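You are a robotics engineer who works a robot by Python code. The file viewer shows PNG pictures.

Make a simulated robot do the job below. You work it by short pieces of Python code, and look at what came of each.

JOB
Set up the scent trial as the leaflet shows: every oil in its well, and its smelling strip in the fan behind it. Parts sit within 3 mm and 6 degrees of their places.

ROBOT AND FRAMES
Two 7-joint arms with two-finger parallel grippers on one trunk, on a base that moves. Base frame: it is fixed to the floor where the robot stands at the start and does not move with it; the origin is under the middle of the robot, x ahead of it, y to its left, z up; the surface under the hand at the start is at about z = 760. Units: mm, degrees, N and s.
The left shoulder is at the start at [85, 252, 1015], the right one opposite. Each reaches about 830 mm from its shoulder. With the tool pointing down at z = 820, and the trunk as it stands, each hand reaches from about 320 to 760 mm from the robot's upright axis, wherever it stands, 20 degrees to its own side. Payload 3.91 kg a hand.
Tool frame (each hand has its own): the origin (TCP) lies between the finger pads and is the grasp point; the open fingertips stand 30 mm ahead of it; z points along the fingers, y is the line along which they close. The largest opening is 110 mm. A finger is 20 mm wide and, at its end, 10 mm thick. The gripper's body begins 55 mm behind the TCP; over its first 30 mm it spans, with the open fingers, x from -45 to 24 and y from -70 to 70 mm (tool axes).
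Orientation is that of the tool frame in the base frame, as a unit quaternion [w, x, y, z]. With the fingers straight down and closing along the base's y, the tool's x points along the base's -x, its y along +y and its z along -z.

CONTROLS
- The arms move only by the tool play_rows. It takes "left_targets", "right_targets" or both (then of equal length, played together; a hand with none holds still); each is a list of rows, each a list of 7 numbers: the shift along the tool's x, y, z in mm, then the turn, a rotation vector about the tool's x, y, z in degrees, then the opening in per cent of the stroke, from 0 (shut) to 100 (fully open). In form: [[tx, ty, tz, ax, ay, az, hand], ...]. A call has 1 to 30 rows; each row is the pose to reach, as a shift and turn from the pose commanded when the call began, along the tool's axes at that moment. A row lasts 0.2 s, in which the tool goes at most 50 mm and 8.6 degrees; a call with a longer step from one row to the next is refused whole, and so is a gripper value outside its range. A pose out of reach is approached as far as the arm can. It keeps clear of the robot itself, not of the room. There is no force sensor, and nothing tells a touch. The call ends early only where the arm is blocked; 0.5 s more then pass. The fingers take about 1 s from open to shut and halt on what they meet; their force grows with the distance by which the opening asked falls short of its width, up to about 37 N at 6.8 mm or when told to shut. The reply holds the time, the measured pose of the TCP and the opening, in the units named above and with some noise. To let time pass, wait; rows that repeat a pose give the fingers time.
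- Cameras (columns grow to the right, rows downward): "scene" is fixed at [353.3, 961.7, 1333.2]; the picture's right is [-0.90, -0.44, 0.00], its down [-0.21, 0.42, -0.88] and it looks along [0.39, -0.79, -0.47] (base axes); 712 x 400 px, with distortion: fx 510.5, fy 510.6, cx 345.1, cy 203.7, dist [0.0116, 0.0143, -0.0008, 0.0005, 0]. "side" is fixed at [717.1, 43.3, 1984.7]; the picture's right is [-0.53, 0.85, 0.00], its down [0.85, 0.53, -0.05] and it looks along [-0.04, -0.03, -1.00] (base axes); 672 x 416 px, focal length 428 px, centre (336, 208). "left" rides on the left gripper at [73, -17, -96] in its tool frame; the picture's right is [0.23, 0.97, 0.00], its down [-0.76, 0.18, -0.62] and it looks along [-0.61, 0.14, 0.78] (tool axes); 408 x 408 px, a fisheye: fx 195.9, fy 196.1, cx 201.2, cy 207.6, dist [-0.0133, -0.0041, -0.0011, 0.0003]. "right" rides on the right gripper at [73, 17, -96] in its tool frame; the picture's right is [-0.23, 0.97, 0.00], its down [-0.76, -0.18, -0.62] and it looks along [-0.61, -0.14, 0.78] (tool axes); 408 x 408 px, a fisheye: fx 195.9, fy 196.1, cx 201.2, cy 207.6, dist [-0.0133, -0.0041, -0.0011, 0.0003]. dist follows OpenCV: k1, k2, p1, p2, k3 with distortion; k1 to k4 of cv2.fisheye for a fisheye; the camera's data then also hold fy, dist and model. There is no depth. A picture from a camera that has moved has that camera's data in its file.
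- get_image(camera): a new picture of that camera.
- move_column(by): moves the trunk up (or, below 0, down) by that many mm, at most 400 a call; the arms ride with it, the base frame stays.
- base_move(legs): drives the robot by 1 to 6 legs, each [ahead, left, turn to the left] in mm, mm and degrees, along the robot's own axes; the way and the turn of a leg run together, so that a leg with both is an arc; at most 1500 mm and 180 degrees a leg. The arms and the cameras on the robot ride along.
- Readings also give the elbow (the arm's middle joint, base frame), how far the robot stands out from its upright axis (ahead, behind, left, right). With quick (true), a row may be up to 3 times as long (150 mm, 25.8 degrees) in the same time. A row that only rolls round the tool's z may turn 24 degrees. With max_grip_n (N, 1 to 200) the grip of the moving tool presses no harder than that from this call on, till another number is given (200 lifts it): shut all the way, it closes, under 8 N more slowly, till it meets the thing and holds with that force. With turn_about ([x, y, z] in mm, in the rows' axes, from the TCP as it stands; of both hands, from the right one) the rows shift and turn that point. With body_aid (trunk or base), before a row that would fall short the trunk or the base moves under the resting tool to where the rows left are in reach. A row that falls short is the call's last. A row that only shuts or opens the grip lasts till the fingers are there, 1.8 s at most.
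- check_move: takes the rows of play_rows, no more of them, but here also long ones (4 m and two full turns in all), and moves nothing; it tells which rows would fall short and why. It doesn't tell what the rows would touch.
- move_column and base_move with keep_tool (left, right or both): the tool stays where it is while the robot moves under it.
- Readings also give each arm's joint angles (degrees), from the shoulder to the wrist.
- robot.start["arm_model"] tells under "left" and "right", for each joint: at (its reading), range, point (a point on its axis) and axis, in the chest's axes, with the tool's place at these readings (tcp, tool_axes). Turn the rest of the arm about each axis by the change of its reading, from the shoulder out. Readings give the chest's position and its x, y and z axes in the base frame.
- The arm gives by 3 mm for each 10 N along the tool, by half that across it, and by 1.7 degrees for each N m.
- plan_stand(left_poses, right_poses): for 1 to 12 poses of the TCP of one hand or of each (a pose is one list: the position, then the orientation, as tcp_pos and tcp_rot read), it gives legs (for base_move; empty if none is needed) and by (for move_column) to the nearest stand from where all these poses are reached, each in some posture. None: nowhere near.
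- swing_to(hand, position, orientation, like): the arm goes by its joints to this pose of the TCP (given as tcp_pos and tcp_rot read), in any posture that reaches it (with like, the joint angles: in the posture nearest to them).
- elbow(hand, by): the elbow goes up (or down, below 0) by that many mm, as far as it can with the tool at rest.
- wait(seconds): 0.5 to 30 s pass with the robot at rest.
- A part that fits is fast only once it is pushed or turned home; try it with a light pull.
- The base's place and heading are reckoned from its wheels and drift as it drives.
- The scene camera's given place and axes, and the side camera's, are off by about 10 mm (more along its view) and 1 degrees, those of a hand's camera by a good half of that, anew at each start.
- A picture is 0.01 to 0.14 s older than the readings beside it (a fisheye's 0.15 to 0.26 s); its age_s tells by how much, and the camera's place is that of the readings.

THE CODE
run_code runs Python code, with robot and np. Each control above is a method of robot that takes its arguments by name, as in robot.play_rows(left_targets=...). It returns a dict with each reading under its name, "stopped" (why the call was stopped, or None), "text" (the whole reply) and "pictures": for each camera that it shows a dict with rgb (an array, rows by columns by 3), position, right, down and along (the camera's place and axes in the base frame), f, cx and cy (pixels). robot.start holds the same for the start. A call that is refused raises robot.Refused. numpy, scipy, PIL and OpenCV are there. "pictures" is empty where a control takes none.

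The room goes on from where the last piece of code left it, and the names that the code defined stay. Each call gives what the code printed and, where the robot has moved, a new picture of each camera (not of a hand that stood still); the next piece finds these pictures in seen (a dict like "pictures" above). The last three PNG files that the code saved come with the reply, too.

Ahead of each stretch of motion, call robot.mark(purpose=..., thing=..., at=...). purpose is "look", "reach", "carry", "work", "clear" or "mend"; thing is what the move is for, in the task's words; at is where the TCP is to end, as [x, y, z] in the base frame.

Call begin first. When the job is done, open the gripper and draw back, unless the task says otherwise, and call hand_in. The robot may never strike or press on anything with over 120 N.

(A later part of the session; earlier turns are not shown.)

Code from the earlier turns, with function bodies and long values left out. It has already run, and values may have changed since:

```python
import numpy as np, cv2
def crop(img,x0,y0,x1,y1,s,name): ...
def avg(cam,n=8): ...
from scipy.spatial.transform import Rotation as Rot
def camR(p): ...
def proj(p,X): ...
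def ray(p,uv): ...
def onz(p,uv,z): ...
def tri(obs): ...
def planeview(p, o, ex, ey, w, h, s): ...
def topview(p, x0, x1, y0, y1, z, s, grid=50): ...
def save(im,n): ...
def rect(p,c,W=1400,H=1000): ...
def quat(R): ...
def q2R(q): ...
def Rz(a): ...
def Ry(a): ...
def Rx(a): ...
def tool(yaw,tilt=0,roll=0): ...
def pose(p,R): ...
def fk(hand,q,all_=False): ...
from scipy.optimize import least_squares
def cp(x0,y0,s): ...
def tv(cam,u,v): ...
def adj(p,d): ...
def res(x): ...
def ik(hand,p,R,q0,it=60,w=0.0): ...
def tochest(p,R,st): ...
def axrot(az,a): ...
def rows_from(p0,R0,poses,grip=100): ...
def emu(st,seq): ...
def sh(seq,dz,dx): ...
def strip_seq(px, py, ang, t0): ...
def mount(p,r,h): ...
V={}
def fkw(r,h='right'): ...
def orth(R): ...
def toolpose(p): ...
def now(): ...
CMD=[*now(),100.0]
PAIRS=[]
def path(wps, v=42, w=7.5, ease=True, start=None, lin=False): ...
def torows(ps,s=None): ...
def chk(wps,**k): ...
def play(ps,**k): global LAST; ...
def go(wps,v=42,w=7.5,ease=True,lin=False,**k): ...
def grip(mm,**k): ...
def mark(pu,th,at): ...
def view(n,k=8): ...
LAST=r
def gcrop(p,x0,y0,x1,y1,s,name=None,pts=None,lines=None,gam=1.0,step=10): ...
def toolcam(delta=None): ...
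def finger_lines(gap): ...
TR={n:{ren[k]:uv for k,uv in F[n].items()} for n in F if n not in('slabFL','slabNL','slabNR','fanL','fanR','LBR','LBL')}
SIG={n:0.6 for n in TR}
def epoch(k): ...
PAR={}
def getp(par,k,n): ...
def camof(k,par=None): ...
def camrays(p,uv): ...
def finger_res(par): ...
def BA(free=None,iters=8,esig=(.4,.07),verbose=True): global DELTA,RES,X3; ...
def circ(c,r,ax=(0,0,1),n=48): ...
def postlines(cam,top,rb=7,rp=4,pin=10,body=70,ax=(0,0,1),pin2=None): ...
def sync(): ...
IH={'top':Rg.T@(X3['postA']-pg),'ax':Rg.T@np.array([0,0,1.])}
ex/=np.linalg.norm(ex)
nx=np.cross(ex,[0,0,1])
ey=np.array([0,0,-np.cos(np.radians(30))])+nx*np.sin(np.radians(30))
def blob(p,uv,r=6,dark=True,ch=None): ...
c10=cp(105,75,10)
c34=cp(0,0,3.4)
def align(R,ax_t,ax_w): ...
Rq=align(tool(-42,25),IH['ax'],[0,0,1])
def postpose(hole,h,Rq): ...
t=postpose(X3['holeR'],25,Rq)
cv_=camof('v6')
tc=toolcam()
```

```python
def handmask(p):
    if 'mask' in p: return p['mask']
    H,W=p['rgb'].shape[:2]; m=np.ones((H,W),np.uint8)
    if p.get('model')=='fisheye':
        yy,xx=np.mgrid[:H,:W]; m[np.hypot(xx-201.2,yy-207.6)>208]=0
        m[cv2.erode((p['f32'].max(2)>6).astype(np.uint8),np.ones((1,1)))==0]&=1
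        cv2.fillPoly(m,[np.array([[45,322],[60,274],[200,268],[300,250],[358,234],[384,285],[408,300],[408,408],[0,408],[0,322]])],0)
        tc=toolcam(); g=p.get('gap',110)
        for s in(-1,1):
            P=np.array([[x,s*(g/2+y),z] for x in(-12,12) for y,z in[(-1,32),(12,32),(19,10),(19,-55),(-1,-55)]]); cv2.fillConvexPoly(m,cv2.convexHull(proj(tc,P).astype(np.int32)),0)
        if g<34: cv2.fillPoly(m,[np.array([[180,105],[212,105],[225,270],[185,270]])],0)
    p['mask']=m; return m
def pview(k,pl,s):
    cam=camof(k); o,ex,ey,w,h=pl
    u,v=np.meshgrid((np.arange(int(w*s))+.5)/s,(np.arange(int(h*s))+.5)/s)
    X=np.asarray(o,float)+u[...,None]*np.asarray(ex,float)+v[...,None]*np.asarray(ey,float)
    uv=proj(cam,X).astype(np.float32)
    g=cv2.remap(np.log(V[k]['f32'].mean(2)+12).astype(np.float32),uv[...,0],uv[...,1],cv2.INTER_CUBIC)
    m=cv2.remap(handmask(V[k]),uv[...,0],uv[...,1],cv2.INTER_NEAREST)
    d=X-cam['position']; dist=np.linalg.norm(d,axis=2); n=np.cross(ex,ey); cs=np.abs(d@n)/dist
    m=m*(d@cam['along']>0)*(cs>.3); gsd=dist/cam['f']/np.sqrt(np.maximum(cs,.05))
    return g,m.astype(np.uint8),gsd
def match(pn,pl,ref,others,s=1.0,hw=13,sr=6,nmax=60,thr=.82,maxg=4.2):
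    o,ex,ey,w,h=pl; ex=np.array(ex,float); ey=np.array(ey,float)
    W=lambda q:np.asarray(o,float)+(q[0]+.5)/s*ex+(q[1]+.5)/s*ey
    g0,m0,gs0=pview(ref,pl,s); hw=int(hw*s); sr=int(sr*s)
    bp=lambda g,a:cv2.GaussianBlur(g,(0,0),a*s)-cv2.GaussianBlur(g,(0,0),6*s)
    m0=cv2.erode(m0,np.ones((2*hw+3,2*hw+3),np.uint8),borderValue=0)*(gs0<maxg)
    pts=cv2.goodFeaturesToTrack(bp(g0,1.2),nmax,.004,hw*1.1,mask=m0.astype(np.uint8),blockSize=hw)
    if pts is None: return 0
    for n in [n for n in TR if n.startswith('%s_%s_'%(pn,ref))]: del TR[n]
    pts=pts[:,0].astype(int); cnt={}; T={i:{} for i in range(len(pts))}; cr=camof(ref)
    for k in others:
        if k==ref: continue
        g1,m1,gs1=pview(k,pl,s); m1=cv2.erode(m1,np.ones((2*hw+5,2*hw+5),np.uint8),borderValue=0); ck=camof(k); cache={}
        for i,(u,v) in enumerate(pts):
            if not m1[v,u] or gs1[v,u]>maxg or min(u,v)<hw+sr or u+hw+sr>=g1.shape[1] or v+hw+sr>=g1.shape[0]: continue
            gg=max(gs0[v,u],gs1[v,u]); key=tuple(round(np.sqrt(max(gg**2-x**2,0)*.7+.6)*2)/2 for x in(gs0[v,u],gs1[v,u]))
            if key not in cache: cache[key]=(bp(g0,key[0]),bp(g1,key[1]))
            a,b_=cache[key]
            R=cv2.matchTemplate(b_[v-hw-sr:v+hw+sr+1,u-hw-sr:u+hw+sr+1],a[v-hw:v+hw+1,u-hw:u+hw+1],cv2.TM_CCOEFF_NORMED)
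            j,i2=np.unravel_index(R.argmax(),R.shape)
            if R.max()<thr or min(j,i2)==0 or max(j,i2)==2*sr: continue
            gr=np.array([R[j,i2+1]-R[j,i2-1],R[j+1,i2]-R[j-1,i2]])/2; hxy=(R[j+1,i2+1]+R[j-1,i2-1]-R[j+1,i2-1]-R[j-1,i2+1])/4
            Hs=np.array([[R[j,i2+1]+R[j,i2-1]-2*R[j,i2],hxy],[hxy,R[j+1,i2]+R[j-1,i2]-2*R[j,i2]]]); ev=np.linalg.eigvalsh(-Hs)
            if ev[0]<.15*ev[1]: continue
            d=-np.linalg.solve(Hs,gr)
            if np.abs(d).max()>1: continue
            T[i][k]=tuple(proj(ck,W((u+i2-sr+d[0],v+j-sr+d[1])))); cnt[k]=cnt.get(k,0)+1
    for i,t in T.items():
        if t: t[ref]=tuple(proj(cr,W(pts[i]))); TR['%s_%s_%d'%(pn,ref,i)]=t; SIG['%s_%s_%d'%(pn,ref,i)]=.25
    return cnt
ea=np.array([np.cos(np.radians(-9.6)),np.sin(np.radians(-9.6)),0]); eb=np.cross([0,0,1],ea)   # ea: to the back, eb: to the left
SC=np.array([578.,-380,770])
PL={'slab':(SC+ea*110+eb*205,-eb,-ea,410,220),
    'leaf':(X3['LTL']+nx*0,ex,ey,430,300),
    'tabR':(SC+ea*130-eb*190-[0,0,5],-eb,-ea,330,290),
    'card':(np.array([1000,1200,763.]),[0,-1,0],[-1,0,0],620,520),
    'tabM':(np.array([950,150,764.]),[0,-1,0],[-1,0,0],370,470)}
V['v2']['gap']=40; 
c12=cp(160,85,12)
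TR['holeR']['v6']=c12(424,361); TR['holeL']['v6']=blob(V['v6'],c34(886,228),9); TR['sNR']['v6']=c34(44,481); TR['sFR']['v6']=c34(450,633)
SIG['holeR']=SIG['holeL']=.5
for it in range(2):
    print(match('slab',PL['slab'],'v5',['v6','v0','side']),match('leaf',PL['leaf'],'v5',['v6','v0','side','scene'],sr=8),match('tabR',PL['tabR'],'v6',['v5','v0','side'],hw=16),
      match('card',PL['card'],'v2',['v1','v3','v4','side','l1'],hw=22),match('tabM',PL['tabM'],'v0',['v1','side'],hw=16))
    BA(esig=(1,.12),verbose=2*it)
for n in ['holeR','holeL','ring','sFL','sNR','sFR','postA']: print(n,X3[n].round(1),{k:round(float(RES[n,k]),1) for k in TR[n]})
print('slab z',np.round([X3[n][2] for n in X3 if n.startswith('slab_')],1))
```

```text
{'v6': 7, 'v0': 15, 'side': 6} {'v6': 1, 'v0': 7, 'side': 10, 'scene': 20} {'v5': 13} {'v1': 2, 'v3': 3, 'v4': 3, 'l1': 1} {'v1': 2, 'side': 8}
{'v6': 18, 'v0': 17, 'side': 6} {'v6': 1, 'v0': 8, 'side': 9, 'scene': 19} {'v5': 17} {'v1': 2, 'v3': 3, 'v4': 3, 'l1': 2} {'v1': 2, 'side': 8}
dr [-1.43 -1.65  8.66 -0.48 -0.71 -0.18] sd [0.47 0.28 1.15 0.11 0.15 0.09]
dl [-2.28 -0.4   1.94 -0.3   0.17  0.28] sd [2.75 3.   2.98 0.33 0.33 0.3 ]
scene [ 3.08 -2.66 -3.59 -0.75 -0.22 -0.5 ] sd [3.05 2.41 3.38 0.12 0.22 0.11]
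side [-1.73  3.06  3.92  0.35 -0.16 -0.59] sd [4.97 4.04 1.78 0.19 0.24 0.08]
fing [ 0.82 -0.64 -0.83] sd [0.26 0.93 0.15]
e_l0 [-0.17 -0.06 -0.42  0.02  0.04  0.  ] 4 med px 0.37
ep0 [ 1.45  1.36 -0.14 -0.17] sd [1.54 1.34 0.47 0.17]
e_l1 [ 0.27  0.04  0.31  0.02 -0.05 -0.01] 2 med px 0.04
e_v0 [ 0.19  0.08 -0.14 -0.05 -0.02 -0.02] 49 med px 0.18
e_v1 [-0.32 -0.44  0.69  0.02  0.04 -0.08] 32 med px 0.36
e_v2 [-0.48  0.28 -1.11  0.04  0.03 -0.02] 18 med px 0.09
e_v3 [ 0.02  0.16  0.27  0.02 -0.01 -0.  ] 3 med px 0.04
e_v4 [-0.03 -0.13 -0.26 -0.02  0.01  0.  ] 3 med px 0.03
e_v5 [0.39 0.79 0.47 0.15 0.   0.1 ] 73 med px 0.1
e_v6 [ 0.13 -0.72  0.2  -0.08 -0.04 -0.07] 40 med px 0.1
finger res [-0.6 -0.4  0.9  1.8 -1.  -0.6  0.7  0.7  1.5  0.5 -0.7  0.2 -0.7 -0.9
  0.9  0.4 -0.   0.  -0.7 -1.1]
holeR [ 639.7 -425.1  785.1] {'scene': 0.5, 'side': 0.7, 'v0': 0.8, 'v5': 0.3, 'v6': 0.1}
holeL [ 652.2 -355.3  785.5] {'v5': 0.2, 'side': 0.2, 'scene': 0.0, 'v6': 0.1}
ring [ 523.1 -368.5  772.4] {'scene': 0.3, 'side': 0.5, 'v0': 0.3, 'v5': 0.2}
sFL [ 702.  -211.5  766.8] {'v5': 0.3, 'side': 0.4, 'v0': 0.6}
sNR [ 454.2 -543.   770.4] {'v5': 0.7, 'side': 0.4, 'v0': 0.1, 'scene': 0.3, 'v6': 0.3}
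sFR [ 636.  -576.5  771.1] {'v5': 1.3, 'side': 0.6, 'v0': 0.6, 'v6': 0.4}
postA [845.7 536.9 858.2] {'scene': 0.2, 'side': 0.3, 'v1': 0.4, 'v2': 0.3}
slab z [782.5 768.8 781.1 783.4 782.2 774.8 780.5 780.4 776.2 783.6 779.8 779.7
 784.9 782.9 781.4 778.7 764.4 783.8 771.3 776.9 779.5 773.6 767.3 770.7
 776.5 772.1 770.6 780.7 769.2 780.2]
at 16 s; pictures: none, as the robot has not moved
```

```python
def shift(a,b,box):
    x0,y0,x1,y1=box; A_=a['f32'].mean(2).astype(np.float32); B_=b['f32'].mean(2).astype(np.float32)
    M=np.float32([[1,0,x0],[0,1,y0]]); cc,M=cv2.findTransformECC(A_[y0:y1,x0:x1].copy(),B_,M,cv2.MOTION_TRANSLATION,(3,60,1e-6),None,1)
    return (M[:,2]-[x0,y0]).round(2)
a=avg('right',6); print(shift(V['v6'],a,(40,60,170,180)),a['position']-V['v6']['position'],a['age_s'])
r=robot.wait(seconds=.5); print(r['t'],r['right_tcp_pos'],LAST['right_tcp_pos'],r['chest position'])
b2=avg('right',6); print(shift(V['v6'],b2,(40,60,170,180)),b2['position']-V['v6']['position'],b2['age_s'])
for q in PAIRS: print((np.array(q[0])-q[2]).round(1),np.degrees(Rot.from_matrix(q2R(q[1])@q[3].T).as_rotvec()).round(2))
```

```text
[-0.  0.] [0. 0. 0.] 0.171
16.4 [633.3, -424.8, 879.3] [633.3, -425.1, 879.0] [265.2, 235.1, 1024.7]
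[0.03 0.  ] [0.  0.3 0.3] 0.182
[-1.   0.7  0.1] [-0.05 -0.1  -0.07]
[-1.   0.6  0.1] [-0.03 -0.06 -0.02]
[-1.   0.7  0. ] [ 0.   -0.07 -0.12]
[-1.   0.6  0. ] [ 0.   -0.07 -0.11]
[-1.1  1.3  1.4] [0.13 0.1  0.03]
[-1.4  1.1  0.3] [0.02 0.04 0.1 ]
[-0.4  0.6  2.1] [ 0.06 -0.03  0.1 ]
[-1.3  0.   0.5] [ 0.04 -0.04  0.08]
at 16 s; pictures: scene, side
```

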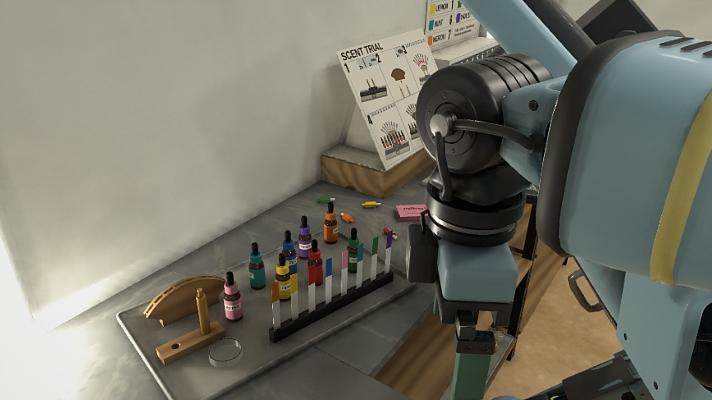

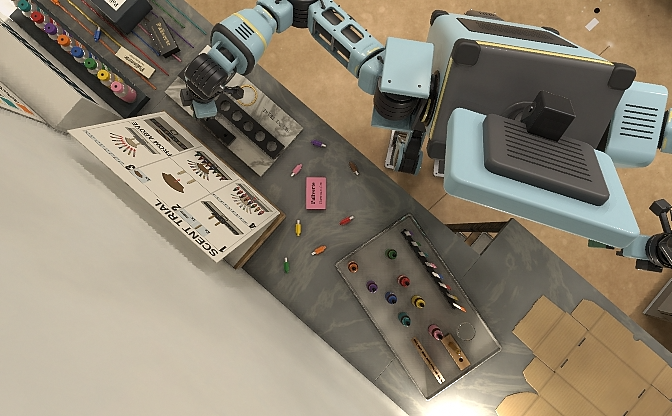

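```python
def toolof(k):
    c=camof(k); tc=toolcam(); R=camR(c).T@camR(tc); return c['position']-R@tc['position'],R
TR['postA']['v3']=cp(110,80,6)(553,926); SIG['postA']=.5
TR['postB']['v3']=cp(110,80,6)(77,806); TR['postB']['v4']=cp(110,80,6)(100,806); TR['postB']['v2']=cp(125,55,10)(321,783); TR['postA']['v2']=cp(125,55,10)(727,1008); SIG['postB']=.5
TR['h3']['v3']=cp(110,80,6)(692,362); TR['h3']['v4']=cp(110,80,6)(708,358)
TR['dish']['v3']=(188.5,43); del TR['dish']['v3']
BA(esig=(.8,.1),verbose=2)
pg,Rg=toolof('v4'); print(X3['postA'],X3['postB'],X3['h3'])
IH={'top':Rg.T@(X3['postA']-pg),'ax':Rg.T@np.array([0,0,1.])}; print(IH)
tc=toolcam()
a=gcrop(V['v6'],175,105,225,245,9,gam=.6,lines=postlines(tc,IH['top'],rp=3.5,pin=12,ax=IH['ax'])+[proj(tc,circ(IH['top']-94*IH['ax'],4.7,IH['ax']))])
b_=gcrop(V['v5'],175,105,225,245,9,gam=.6,lines=postlines(tc,IH['top'],rp=3.5,pin=12,ax=IH['ax'])+[proj(tc,circ(IH['top']-94*IH['ax'],4.7,IH['ax']))])
c_=gcrop(V['v4'],175,105,225,245,9,gam=.6,lines=postlines(tc,IH['top'],rp=3.5,pin=12,ax=IH['ax']))
save(np.hstack([c_,b_,a]),'a.png')
p6,R6=toolof('v6'); print('tip',p6+R6@(IH['top']-94*IH['ax']),'axis',R6@IH['ax'],'hole',X3['holeR'],X3['holeL'])
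```

```text
dr [-1.4  -1.66  8.3  -0.5  -0.65 -0.18] sd [0.44 0.25 1.12 0.09 0.14 0.08]
dl [-2.29 -0.39  1.77 -0.33  0.13  0.33] sd [2.69 2.98 2.92 0.32 0.33 0.29]
scene [ 4.15 -5.1  -2.73 -0.7  -0.18 -0.52] sd [2.91 1.71 3.2  0.1  0.21 0.1 ]
side [-2.35  2.62  3.37  0.37 -0.17 -0.59] sd [4.83 3.96 1.49 0.18 0.24 0.07]
fing [ 0.89 -0.7  -0.81] sd [0.25 0.92 0.15]
e_l0 [-0.14 -0.02 -0.29  0.02  0.04  0.  ] 4 med px 0.4
ep0 [ 1.87  1.21 -0.16 -0.19] sd [1.34 1.14 0.47 0.15]
e_l1 [ 0.21  0.02  0.23  0.01 -0.04 -0.01] 2 med px 0.05
e_v0 [ 0.16  0.03 -0.11 -0.02 -0.02 -0.02] 49 med px 0.18
e_v1 [-0.25 -0.57  0.75  0.01  0.02 -0.07] 32 med px 0.4
e_v2 [-0.58 -0.09 -0.61  0.03  0.02 -0.02] 18 med px 0.13
e_v3 [ 0.11  0.13  0.15  0.01  0.01 -0.01] 6 med px 0.13
e_v4 [ 0.11  0.26 -0.6  -0.04  0.    0.01] 5 med px 0.08
e_v5 [ 0.35  0.85  0.34  0.13 -0.01  0.09] 73 med px 0.1
e_v6 [ 0.03 -0.59  0.16 -0.07 -0.03 -0.06] 40 med px 0.1
finger res [-0.6 -0.3  0.8  1.9 -0.9 -0.6  0.8  0.8  1.6  0.6 -0.8  0.2 -0.8 -0.9
  1.   0.4 -0.1 -0.  -0.7 -1.1]
[844.28111821 535.73343222 860.60015324] [825.04094098 491.00007936 859.69644927] [840.21728264 564.24946562 780.05658164]
{'top': array([-1.01550415e+01, -4.83324567e-03, -9.03061506e+00]), 'ax': array([-0.42286949,  0.00255351, -0.906187  ])}
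tip [ 638.4326703  -429.16052249  797.29078317] axis [ 0.00180622 -0.0037661   0.99999128] hole [ 639.33454317 -424.63311998  785.32531027] [ 651.80641321 -354.90954164  785.86536954]
at 16 s; pictures: a.png
```

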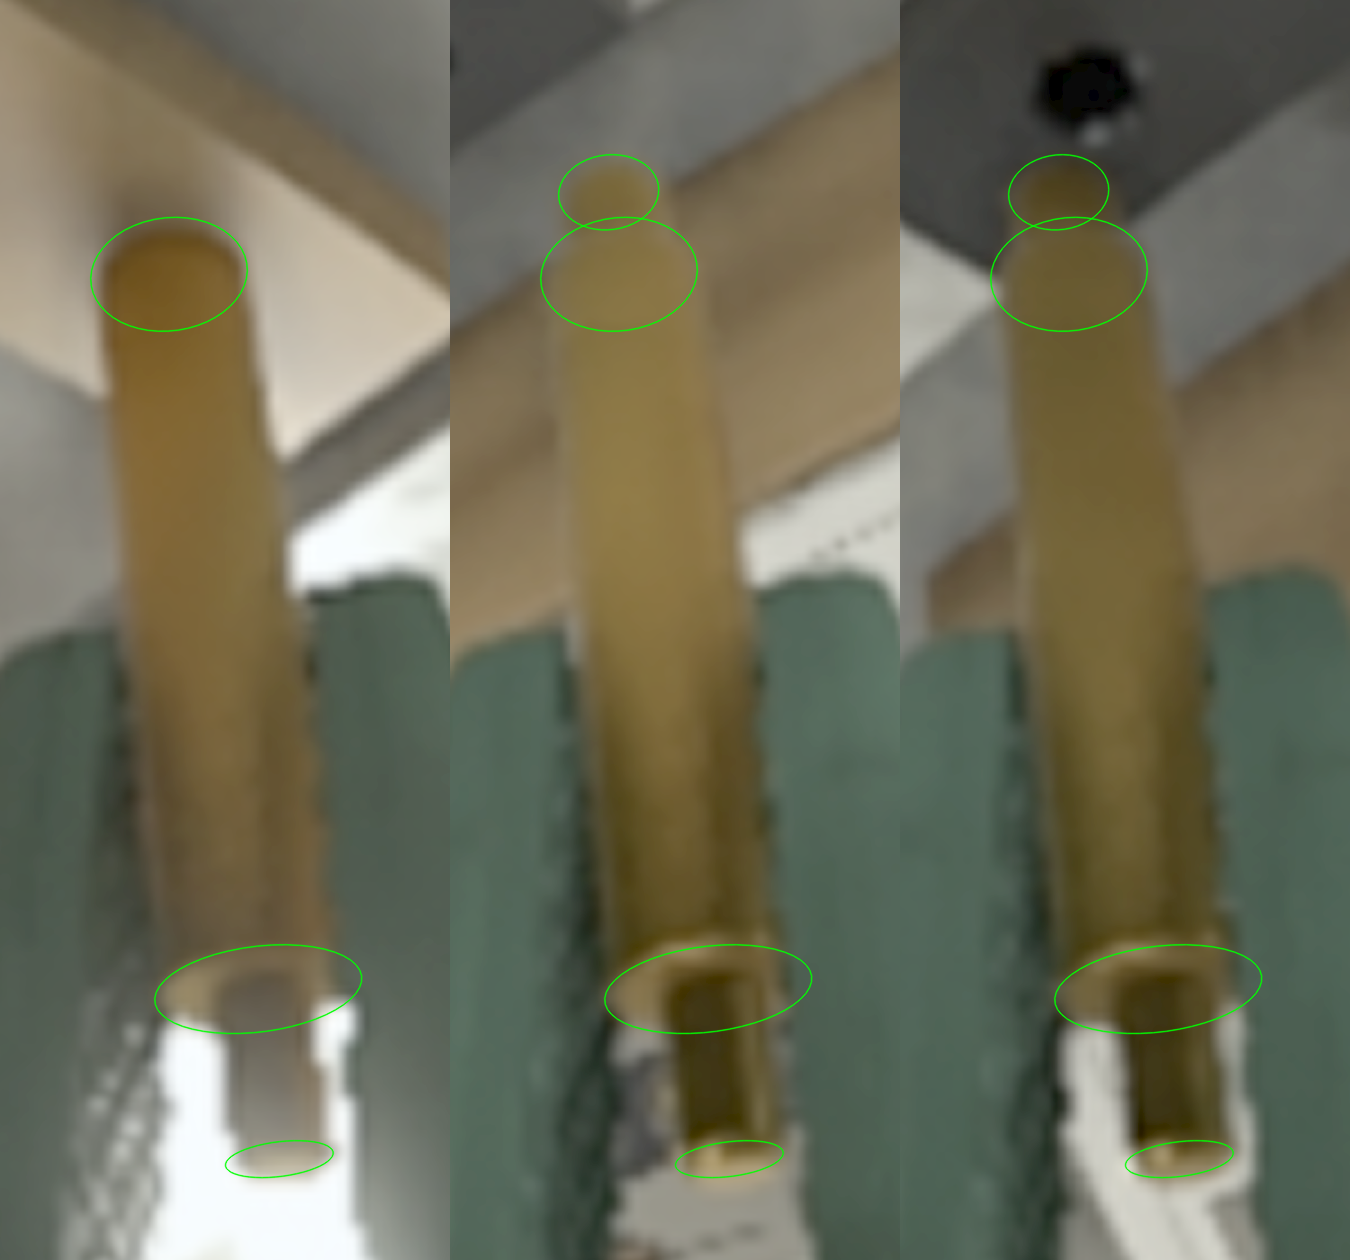

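```python
from scipy.ndimage import map_coordinates
def edges_on(p,uv,nrm,rng=2.0,pol=None):
    t=np.arange(-rng-1,rng+1.01,.25); S=uv[:,None,:]+t[None,:,None]*nrm[:,None,:]
    if 'sq' not in p: p['sq']=np.sqrt(p['f32']+4)
    prof=np.stack([map_coordinates(p['sq'][...,c],[S[...,1],S[...,0]],order=3 if False else 1,mode='nearest') for c in range(3)],-1)
    g=prof[:,4:]-prof[:,:-4]; tt=t[2:-2]
    m=np.linalg.norm(g,axis=2) if pol is None else np.maximum(g@np.array(pol,float),0)
    mm=m*np.exp(-.5*(tt/(rng*1.2))**2); j=mm[:,2:-2].argmax(1)+2; idx=np.arange(len(uv))
    w=np.clip(m-.6*m[idx,j][:,None],0,None)*(np.abs(tt[None]-tt[j][:,None])<=1.26)
    d=(w*tt).sum(1)/(w.sum(1)+1e-9); return d,m[idx,j]
def efit(model,x0,sig,rngs=(2.5,1.8,1.3,1.3),minm=.35,verbose=True):
    # model(x) -> list of (view name or picture, cam, Nx3 polyline[, polarity])
    x0=np.array(x0,float); x=x0.copy(); sig=np.array(sig,float)
    for rng in rngs:
        T=[]
        for it in model(x):
            k,cam,L=it[:3]; p=V[k] if isinstance(k,str) else k; uv=proj(cam,L); tg=np.gradient(uv,axis=0); tg/=np.linalg.norm(tg,axis=1,keepdims=True)+1e-9; n=np.c_[-tg[:,1],tg[:,0]]
            d,m=edges_on(p,uv,n,rng,it[3] if len(it)>3 else None); T.append((uv+d[:,None]*n,n,np.clip(m/1.0,0,1)*(m>minm)))
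        def f(y): return np.concatenate([((proj(it[1],it[2])-q)*n).sum(1)*w/.4 for it,(q,n,w) in zip(model(y),T)]+[(y-x0)/sig])
        s=least_squares(f,x,loss='soft_l1',x_scale=sig); x=s.x
    sd=np.sqrt(np.diag(np.linalg.inv(s.jac.T@s.jac)))
    if verbose: print('fit',x.round(2),'sd',sd.round(2),'rms px',(np.sqrt(np.mean(s.fun**2))*.4).round(2))
    return x
def cylframe(cam,c,ax):
    ax=np.array(ax,float)/np.linalg.norm(ax); v=cam['position']-c; v=v-ax*(v@ax); D=np.linalg.norm(v); u=v/D; return ax,u,np.cross(ax,u),D
def sil(cam,c,ax,r,t0,t1,side,n=10):
    ax,u,w,D=cylframe(cam,c,ax); cs=r/D; o=r*(cs*u+side*np.sqrt(1-cs*cs)*w); return c+o+np.linspace(t0,t1,n)[:,None]*ax
def arc(cam,c,ax,r,t,a0,a1,n=9):
    ax,u,w,D=cylframe(cam,c,ax); a=np.radians(np.linspace(a0,a1,n)); return c+ax*t+r*(np.cos(a)[:,None]*u+np.sin(a)[:,None]*w)
def mlines(model,x,k): return [proj(it[1],it[2]) for it in model(x) if it[0] is k or (isinstance(it[0],str) and it[0]==k)]
CAM={k:camof(k) for k in ['v2','v3','v4']}
def m_posts(x):
    out=[]; zb,zs,zt,r,rp=x[4:9]; Z=[0,0,1]
    for k,ids in [('v2',(0,1)),('v3',(0,1)),('v4',(1,))]:
        cam=CAM[k]
        for i in ids:
            c=np.array([x[2*i],x[2*i+1],0])
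            for s in(-1,1):
                out.append((k,cam,sil(cam,c,Z,r,zb+4,zb+(35 if i==0 else 60),s)))
                if i==1: out.append((k,cam,sil(cam,c,Z,rp,zs+6,zt-2,s,4)))
            out.append((k,cam,arc(cam,c,Z,r,zb,-60,60)))
            out.append((k,cam,arc(cam,c,Z,r,zs,-60,60)))
            out.append((k,cam,arc(cam,c,Z,rp,zt,130,230,6)))
    return out
xp=efit(m_posts,[*X3['postA'][:2],*X3['postB'][:2],780,848.5,860,7,3.5],[2]*7+[.5,.5])
save(np.hstack([gcrop(V['v2'],140,65,215,170,9,lines=mlines(m_posts,xp,'v2'),gam=.7),gcrop(V['v3'],105,90,220,245,945/155,lines=mlines(m_posts,xp,'v3'),gam=.7)[:945]]),'a.png')
```

```text
fit [844.84 536.21 824.34 491.03 778.06 847.76 860.26   6.66   3.66] sd [0.29 0.14 0.24 0.04 0.39 0.2  0.14 0.04 0.07] rms px 0.44
at 16 s; pictures: a.png
```

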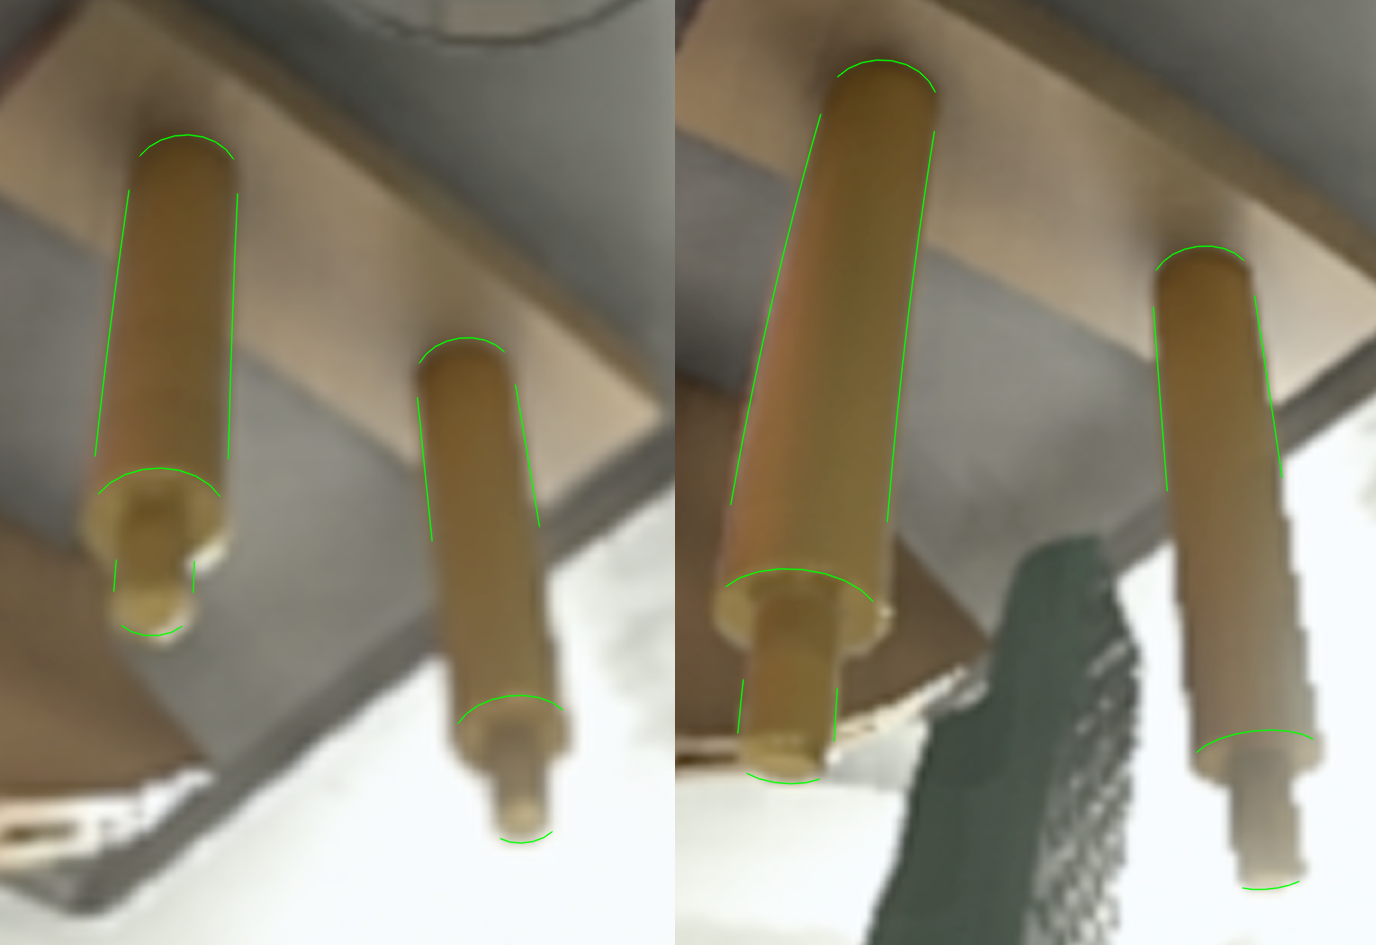

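```python
def m_held(views):
    tc=toolcam()
    def m(x):
        top=x[:3]; ax=np.array([x[3],x[4],-np.sqrt(1-x[3]**2-x[4]**2)]); r=6.7; out=[]
        for k,base in views:
            for s in(-1,1):
                out.append((k,tc,sil(tc,top,ax,r,-79,-48,s))); out.append((k,tc,sil(tc,top,ax,3.55,-7,-1.5,s,4)))
                if not base: out.append((k,tc,sil(tc,top,ax,x[5],-91,-87,s,3)))
            out.append((k,tc,arc(tc,top,ax,r,-12.4,-50,50)))
            out.append((k,tc,arc(tc,top,ax,3.55,0,130,230,5)))
            if base: out.append((k,tc,arc(tc,top,ax,r,-82.2,-60,60)))
            else: out.append((k,tc,arc(tc,top,ax,x[5],-82.2-x[6],-60,60,6)))
        return out
    return m
pg,Rg=toolof('v4'); t0=Rg.T@(np.array([xp[0],xp[1],xp[6]])-pg); a0=Rg.T@[0,0,1.]; print(t0,a0)
mh=m_held([('v4',1),('v5',0),('v6',0)])
xh=efit(mh,[*t0,a0[0],a0[1],4.5,12],[.7,.7,.7,.006,.01,.7,2],minm=.2)
IH={'top':xh[:3],'ax':np.array([xh[3],xh[4],-np.sqrt(1-xh[3]**2-xh[4]**2)])}
save(np.hstack([gcrop(V[k],175,105,225,245,9,gam=.6,lines=mlines(mh,xh,k)) for k in['v4','v5','v6']]),'a.png')
p6,R6=toolof('v6'); tip=p6+R6@(IH['top']-(82.2+xh[6])*IH['ax']); print('tip',tip,'axis',R6@IH['ax'],'hole',X3['holeR'])
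```

```text
[-10.66909395   0.11172073  -8.41826258] [-0.42286949  0.00255351 -0.906187  ]
fit [-10.95   0.15  -7.86  -0.42   0.     5.39  10.84] sd [0.38 0.11 0.43 0.   0.   0.15 0.43] rms px 0.47
tip [ 639.85758269 -430.45242842  797.5262762 ] axis [-0.00269773  0.00258026  0.99999303] hole [ 639.33454317 -424.63311998  785.32531027]
at 16 s; pictures: a.png
```

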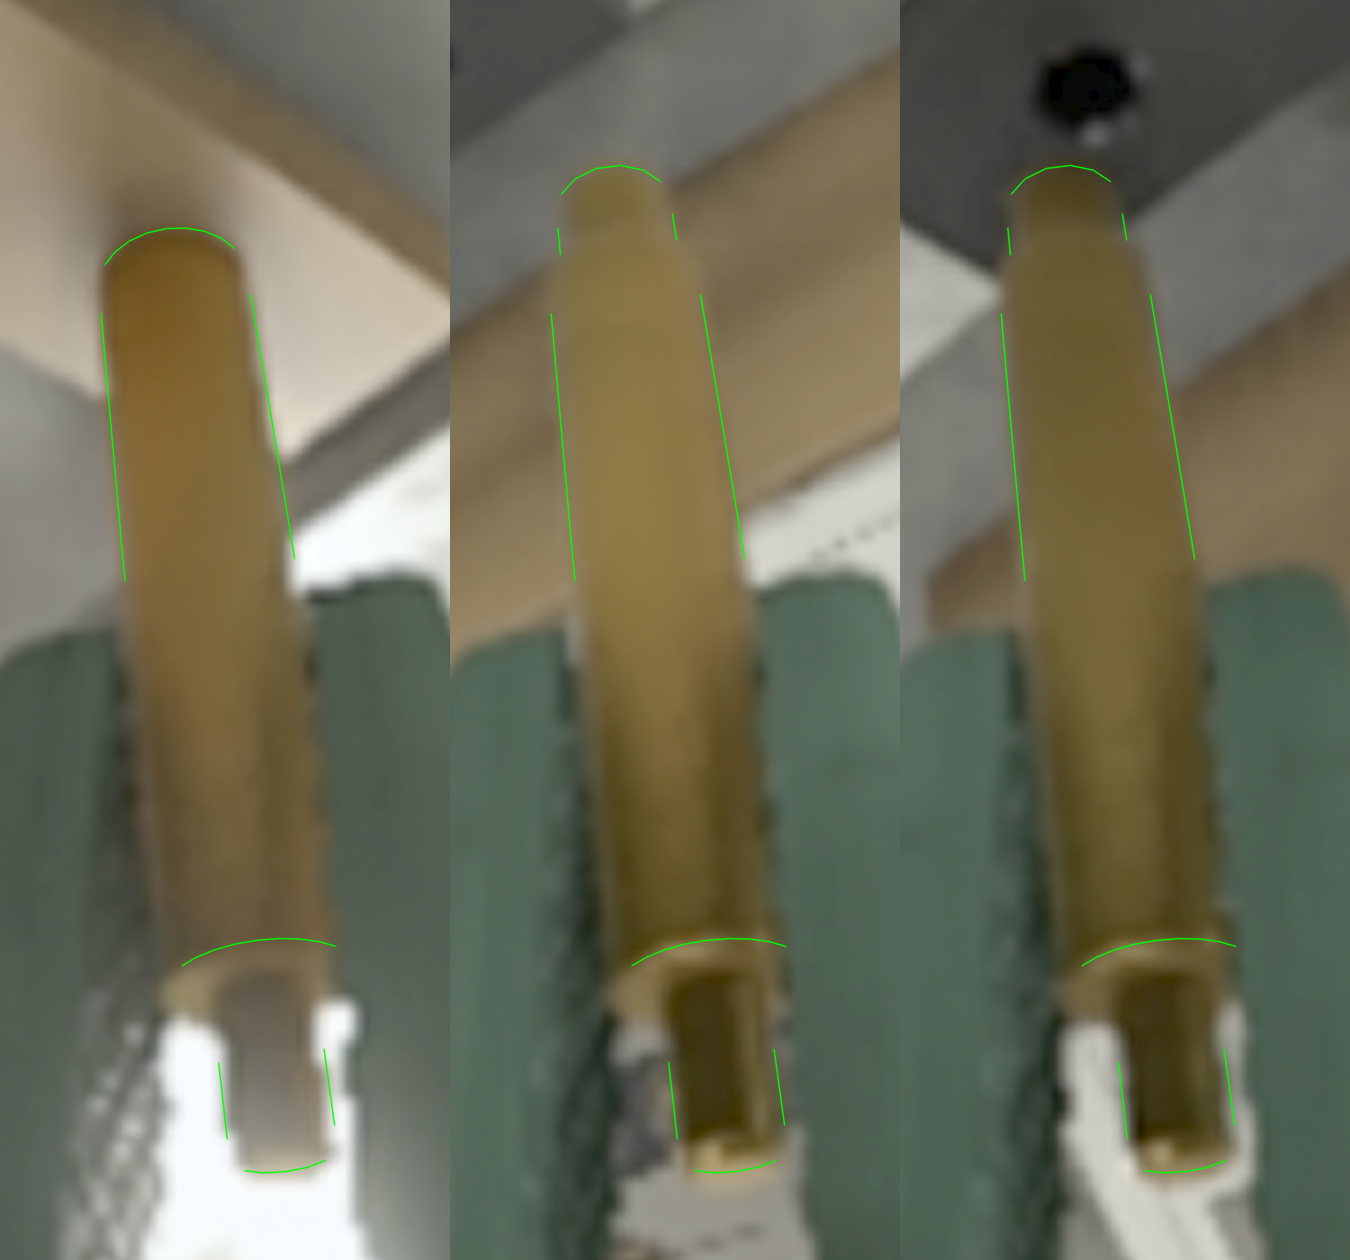

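```python
def relmove(d,dR=np.eye(3),about=None):
    p,R=CMD[0],CMD[1]
    if about is not None: p=about+dR@(p-about)
    return (p+np.array(d,float),dR@R)
d=X3['holeR']+[0,0,3]-tip; print(d)
mark('carry','first brass post',CMD[0]+d)
a=relmove(d); go([(CMD[0]+[d[0],d[1],d[2]*.5],CMD[1]),a],v=6,ease=False)
view('v7')
def locate(k,refs,planes,esig=(.8,.1),sr=5,hw=13,thr=.82):
    for pn in planes: print(pn,match(pn,PL[pn],k,refs,sr=sr,hw=hw,thr=thr),end=' ')
    print(); BA(free=['e_'+k],iters=4,esig=esig,verbose=0); print(k,PAR['e_'+k].round(2))
PL['rack']=(PL['slab'][0]+[0,0,12],)+PL['slab'][1:]
locate('v7',['v5','v6'],['slab','tabR','leaf'])
p7,R7=toolof('v7'); tip=p7+R7@(IH['top']-(82.2+xh[6])*IH['ax']); print('tip',tip,'axis',R7@IH['ax'],'hole',X3['holeR'])
gcrop(V['v7'],165,95,235,165,13,'a.png',gam=.5,lines=[(proj(camof('v7'),circ(X3['holeR'],5)),(255,0,0)),proj(camof('v7'),circ(tip,5))])
```

```text
[-0.52303952  5.81930844 -9.20096592]
t 17.3 tcp [ 633.3 -420.5  870.3] err [-1.11 -2.46  0.77] rot [ 0.24  0.16 -0.07] gap 13.2 q [138.3, 135.0, -86.6, 108.0, -109.4, 84.6, -144.9] chest [265.1, 235.1, 1024.7]
slab {'v5': 19, 'v6': 36} tabR {'v5': 12, 'v6': 17} leaf {'v5': 1, 'v6': 6} 
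v7 [ 0.69 -1.43  1.09 -0.06  0.07  0.04]
tip [ 639.14697789 -426.62895404  790.09649556] axis [-0.00127583  0.00299504  0.9999947 ] hole [ 639.33433601 -424.63289104  785.32568769]
at 17 s; pictures: scene, right, side, a.png
```

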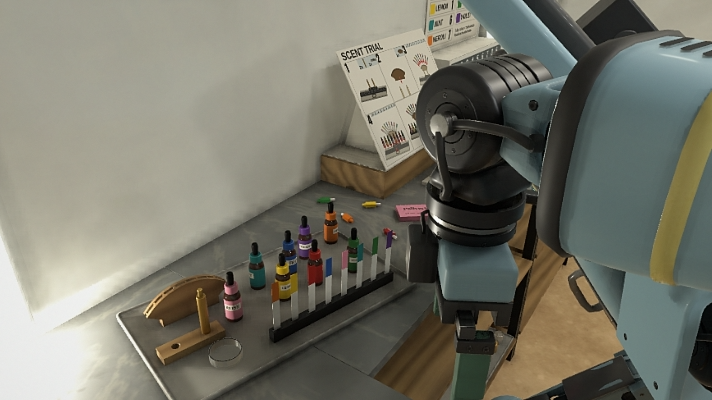

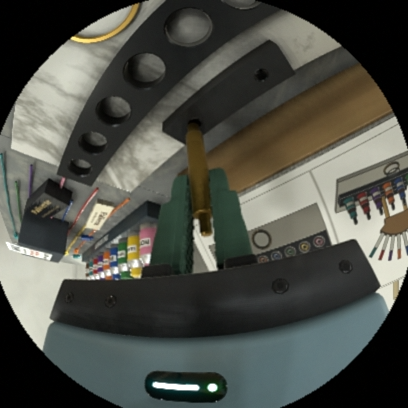

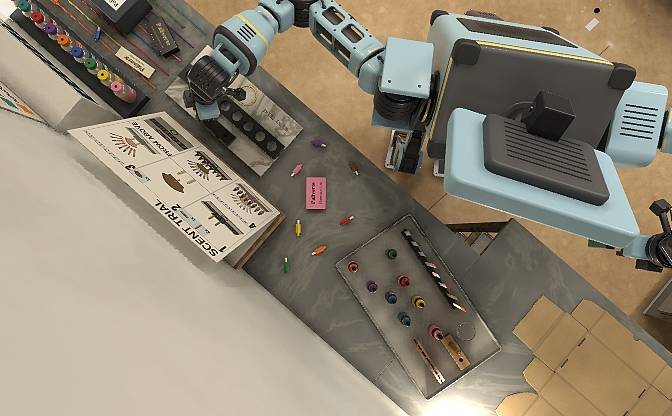

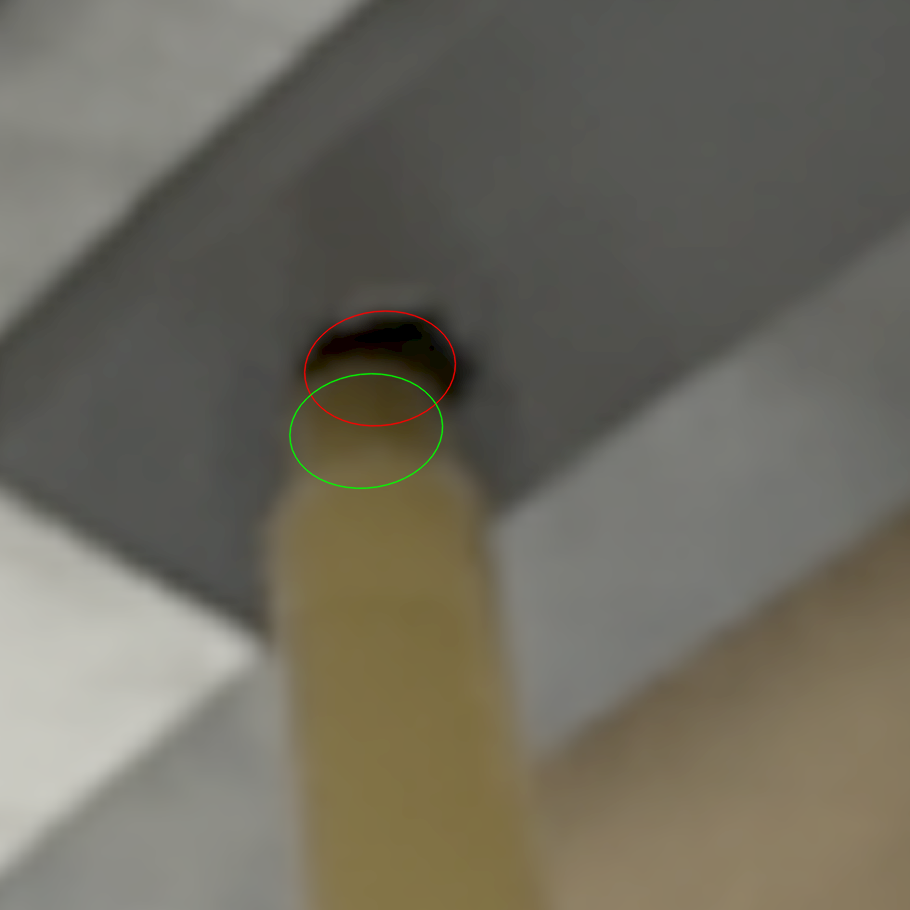

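```python
mark('carry','first brass post',CMD[0]+[0.2,2,-9])
g=CMD[2]; p=CMD[0].copy(); R=CMD[1]
play([(p+[.2,1.9,-1.5],R,g),(p+[.2,1.9,-4],R,g),(p+[.2,1.9,-6.5],R,g),(p+[.2,1.9,-9],R,g)])
view('v8'); locate('v8',['v5','v6','v7'],['slab','tabR','leaf'])
p7,R7=toolof('v8'); tip=p7+R7@(IH['top']-(82.2+xh[6])*IH['ax']); print('tip',tip,'axis',R7@IH['ax'],'hole',X3['holeR'])
print('post shift',shift(V['v7'],V['v8'],(192,205,216,238)))
gcrop(V['v8'],165,95,235,165,13,'a.png',gam=.5,lines=[(proj(camof('v8'),circ(X3['holeR'],5)),(255,0,0)),proj(camof('v8'),circ(tip,5))])
```

```text
t 18.4 tcp [ 634.3 -417.6  860.4] err [-0.39 -1.46 -0.16] rot [-0.02 -0.25  0.15] gap 13.2 q [140.2, 135.7, -89.2, 108.9, -111.4, 83.7, -144.5] chest [265.1, 234.2, 1028.9]
slab {'v5': 5, 'v6': 31, 'v7': 31} tabR {'v5': 5, 'v6': 7, 'v7': 5} leaf {'v6': 5, 'v7': 5} 
v8 [-0.05 -2.09  1.78 -0.05  0.01 -0.08]
tip [ 639.87778349 -424.86076487  780.97190069] axis [-0.00934467  0.00740557  0.99992891] hole [ 639.33433601 -424.63289104  785.32568769]
post shift [0.1  0.14]
at 18 s; pictures: scene, right, side, a.png
```

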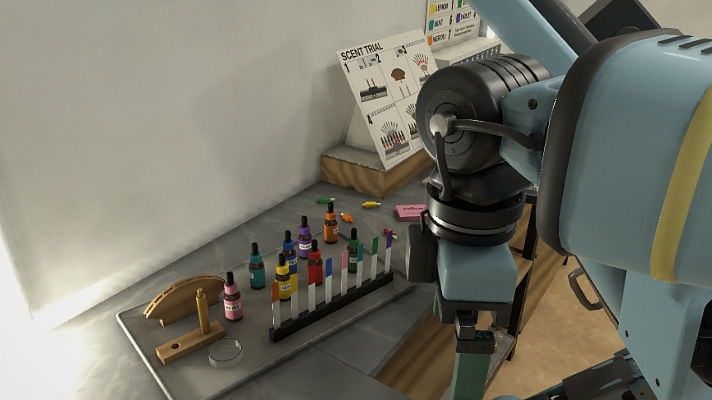

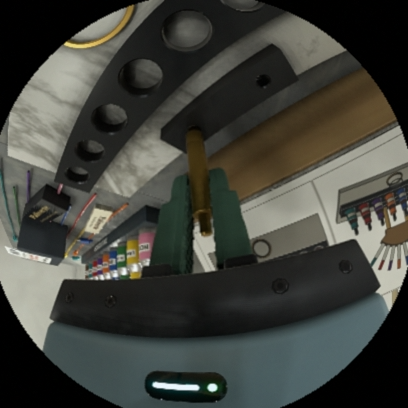

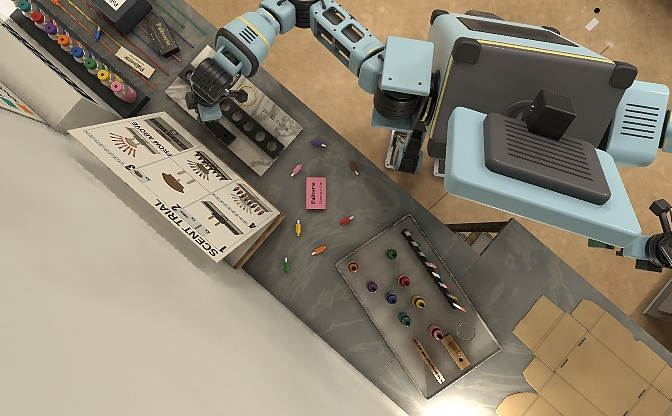

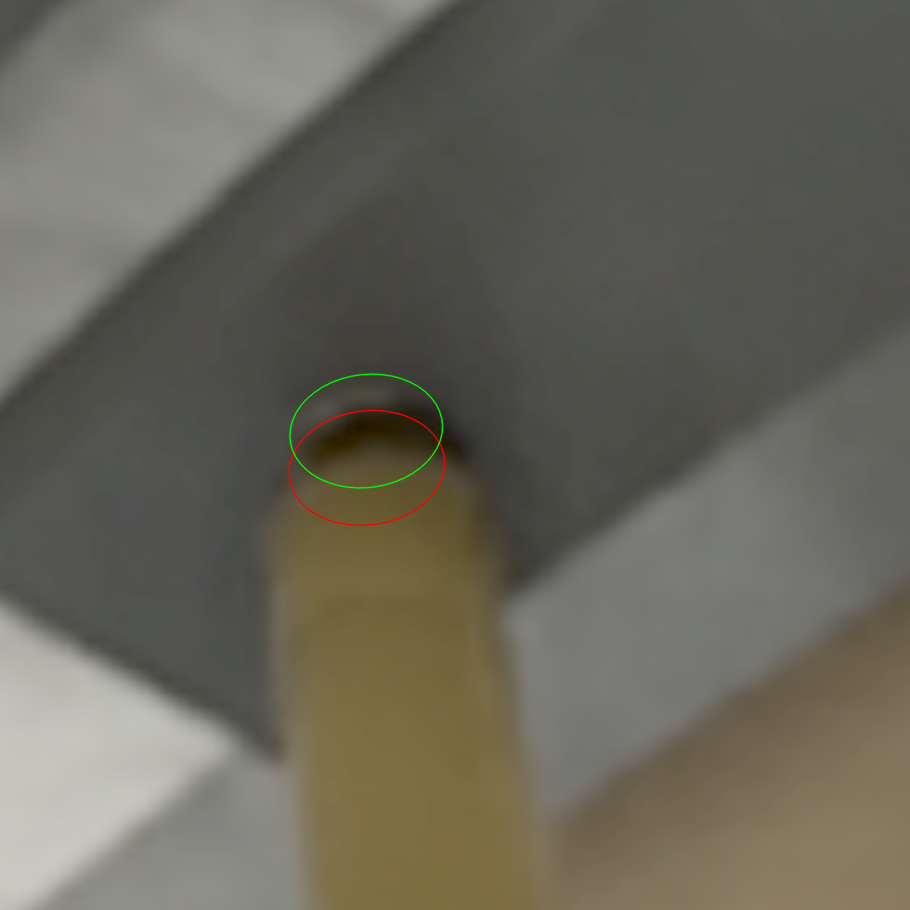

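```python
g=CMD[2]; p=CMD[0].copy(); R=CMD[1]
mark('work','first brass post',p+[0,0,-6])
play([(p+[0,0,-z],R,g) for z in(4,7.5,10.5,13)])
view('v9'); locate('v9',['v6','v7','v8'],['slab','tabR','leaf'])
def tipz(k):
    p7,R7=toolof(k); print(k,'base',(p7+R7@(IH['top']-82.2*IH['ax'])).round(2),'axis',(R7@IH['ax']).round(4))
tipz('v9'); print('post shift',shift(V['v7'],V['v9'],(192,205,216,238)))
gcrop(V['v9'],165,95,235,165,13,'a.png',gam=.5,lines=[(proj(camof('v9'),circ(X3['holeR']+[0,0,.7],7)),(255,0,0))])
```

```text
t 19.4 tcp [ 636.3 -419.2  855.6] err [ 1.68 -2.98  8.05] rot [-0.1   0.01  0.03] gap 13.2 q [139.8, 135.5, -90.2, 108.5, -111.6, 82.8, -144.3] chest [264.1, 236.0, 1029.6]
slab {'v6': 37, 'v7': 38, 'v8': 36} tabR {'v6': 13, 'v7': 16, 'v8': 22} leaf {'v6': 2, 'v7': 2, 'v8': 2} 
v9 [-1.49 -0.75 -0.07  0.03  0.02 -0.03]
v9 base [ 640.15 -424.85  785.02] axis [-0.0048  0.0075  1.    ]
post shift [0.08 0.04]
at 19 s; pictures: scene, right, side, a.png
```

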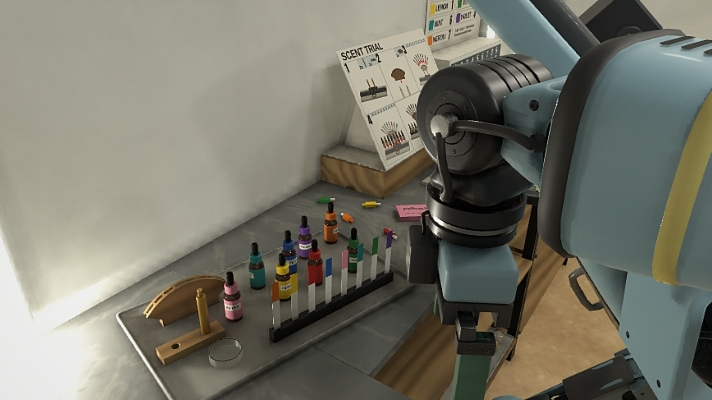

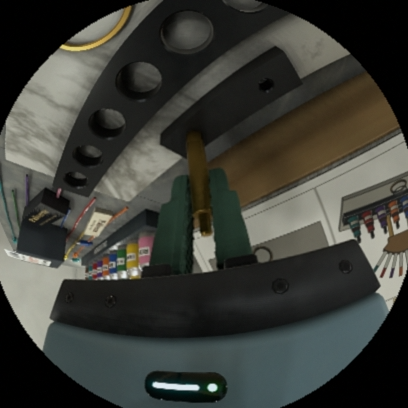

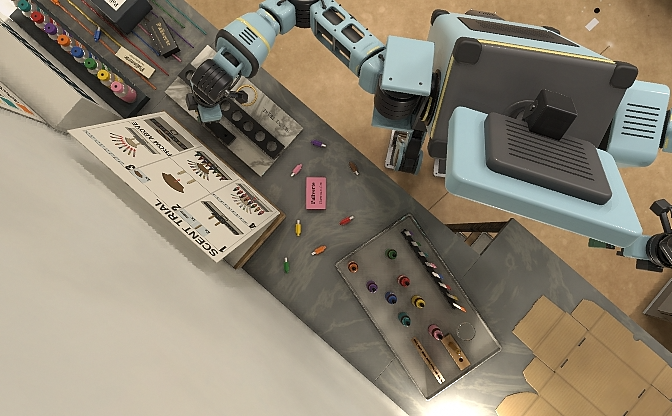

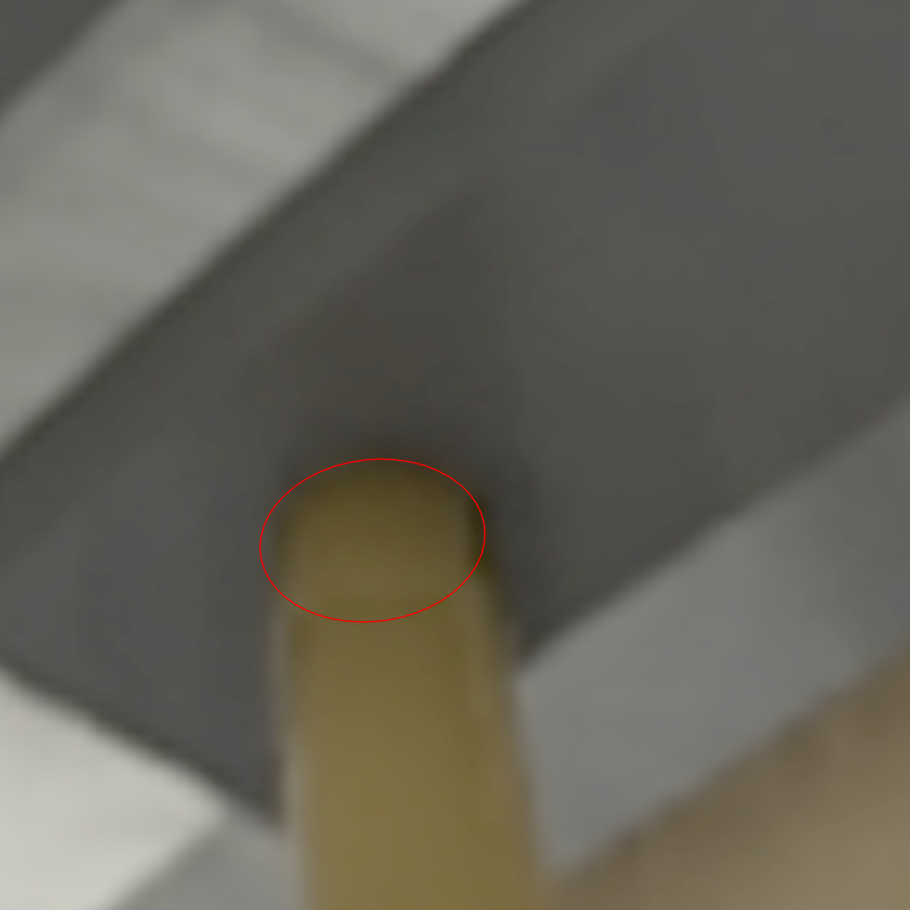

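```python
g=CMD[2]; p=CMD[0].copy(); R=CMD[1]
mark('work','first brass post',p+[0,0,8])
play([(p+[0.3,-.5,z],R,g) for z in(6,9.5,11.3)])
view('v10'); locate('v10',['v8','v9'],['slab','tabR','leaf'])
tipz('v10'); print('post shift',shift(V['v9'],V['v10'],(192,205,216,238)),'scene shift',shift(V['v9'],V['v10'],(120,100,180,160)))
gcrop(V['v10'],165,95,235,165,13,'a.png',gam=.5,lines=[(proj(camof('v10'),circ(X3['holeR']+[0,0,.7],7)),(255,0,0))])
```

```text
t 20.4 tcp [ 635.4 -419.7  860.5] err [ 0.5  -3.03  1.67] rot [ 0.22 -0.07  0.06] gap 13.2 q [140.9, 135.5, -89.5, 108.4, -111.4, 84.1, -144.9] chest [264.3, 234.5, 1030.2]
slab {'v8': 25, 'v9': 28} tabR {} leaf {} 
v10 [-0.91 -0.12 -4.21 -0.13 -0.03 -0.  ]
v10 base [ 640.08 -424.66  786.07] axis [-0.0069  0.0046  1.    ]
post shift [0.02 0.01] scene shift [ 0.12 -0.27]
at 20 s; pictures: scene, right, side, a.png
```

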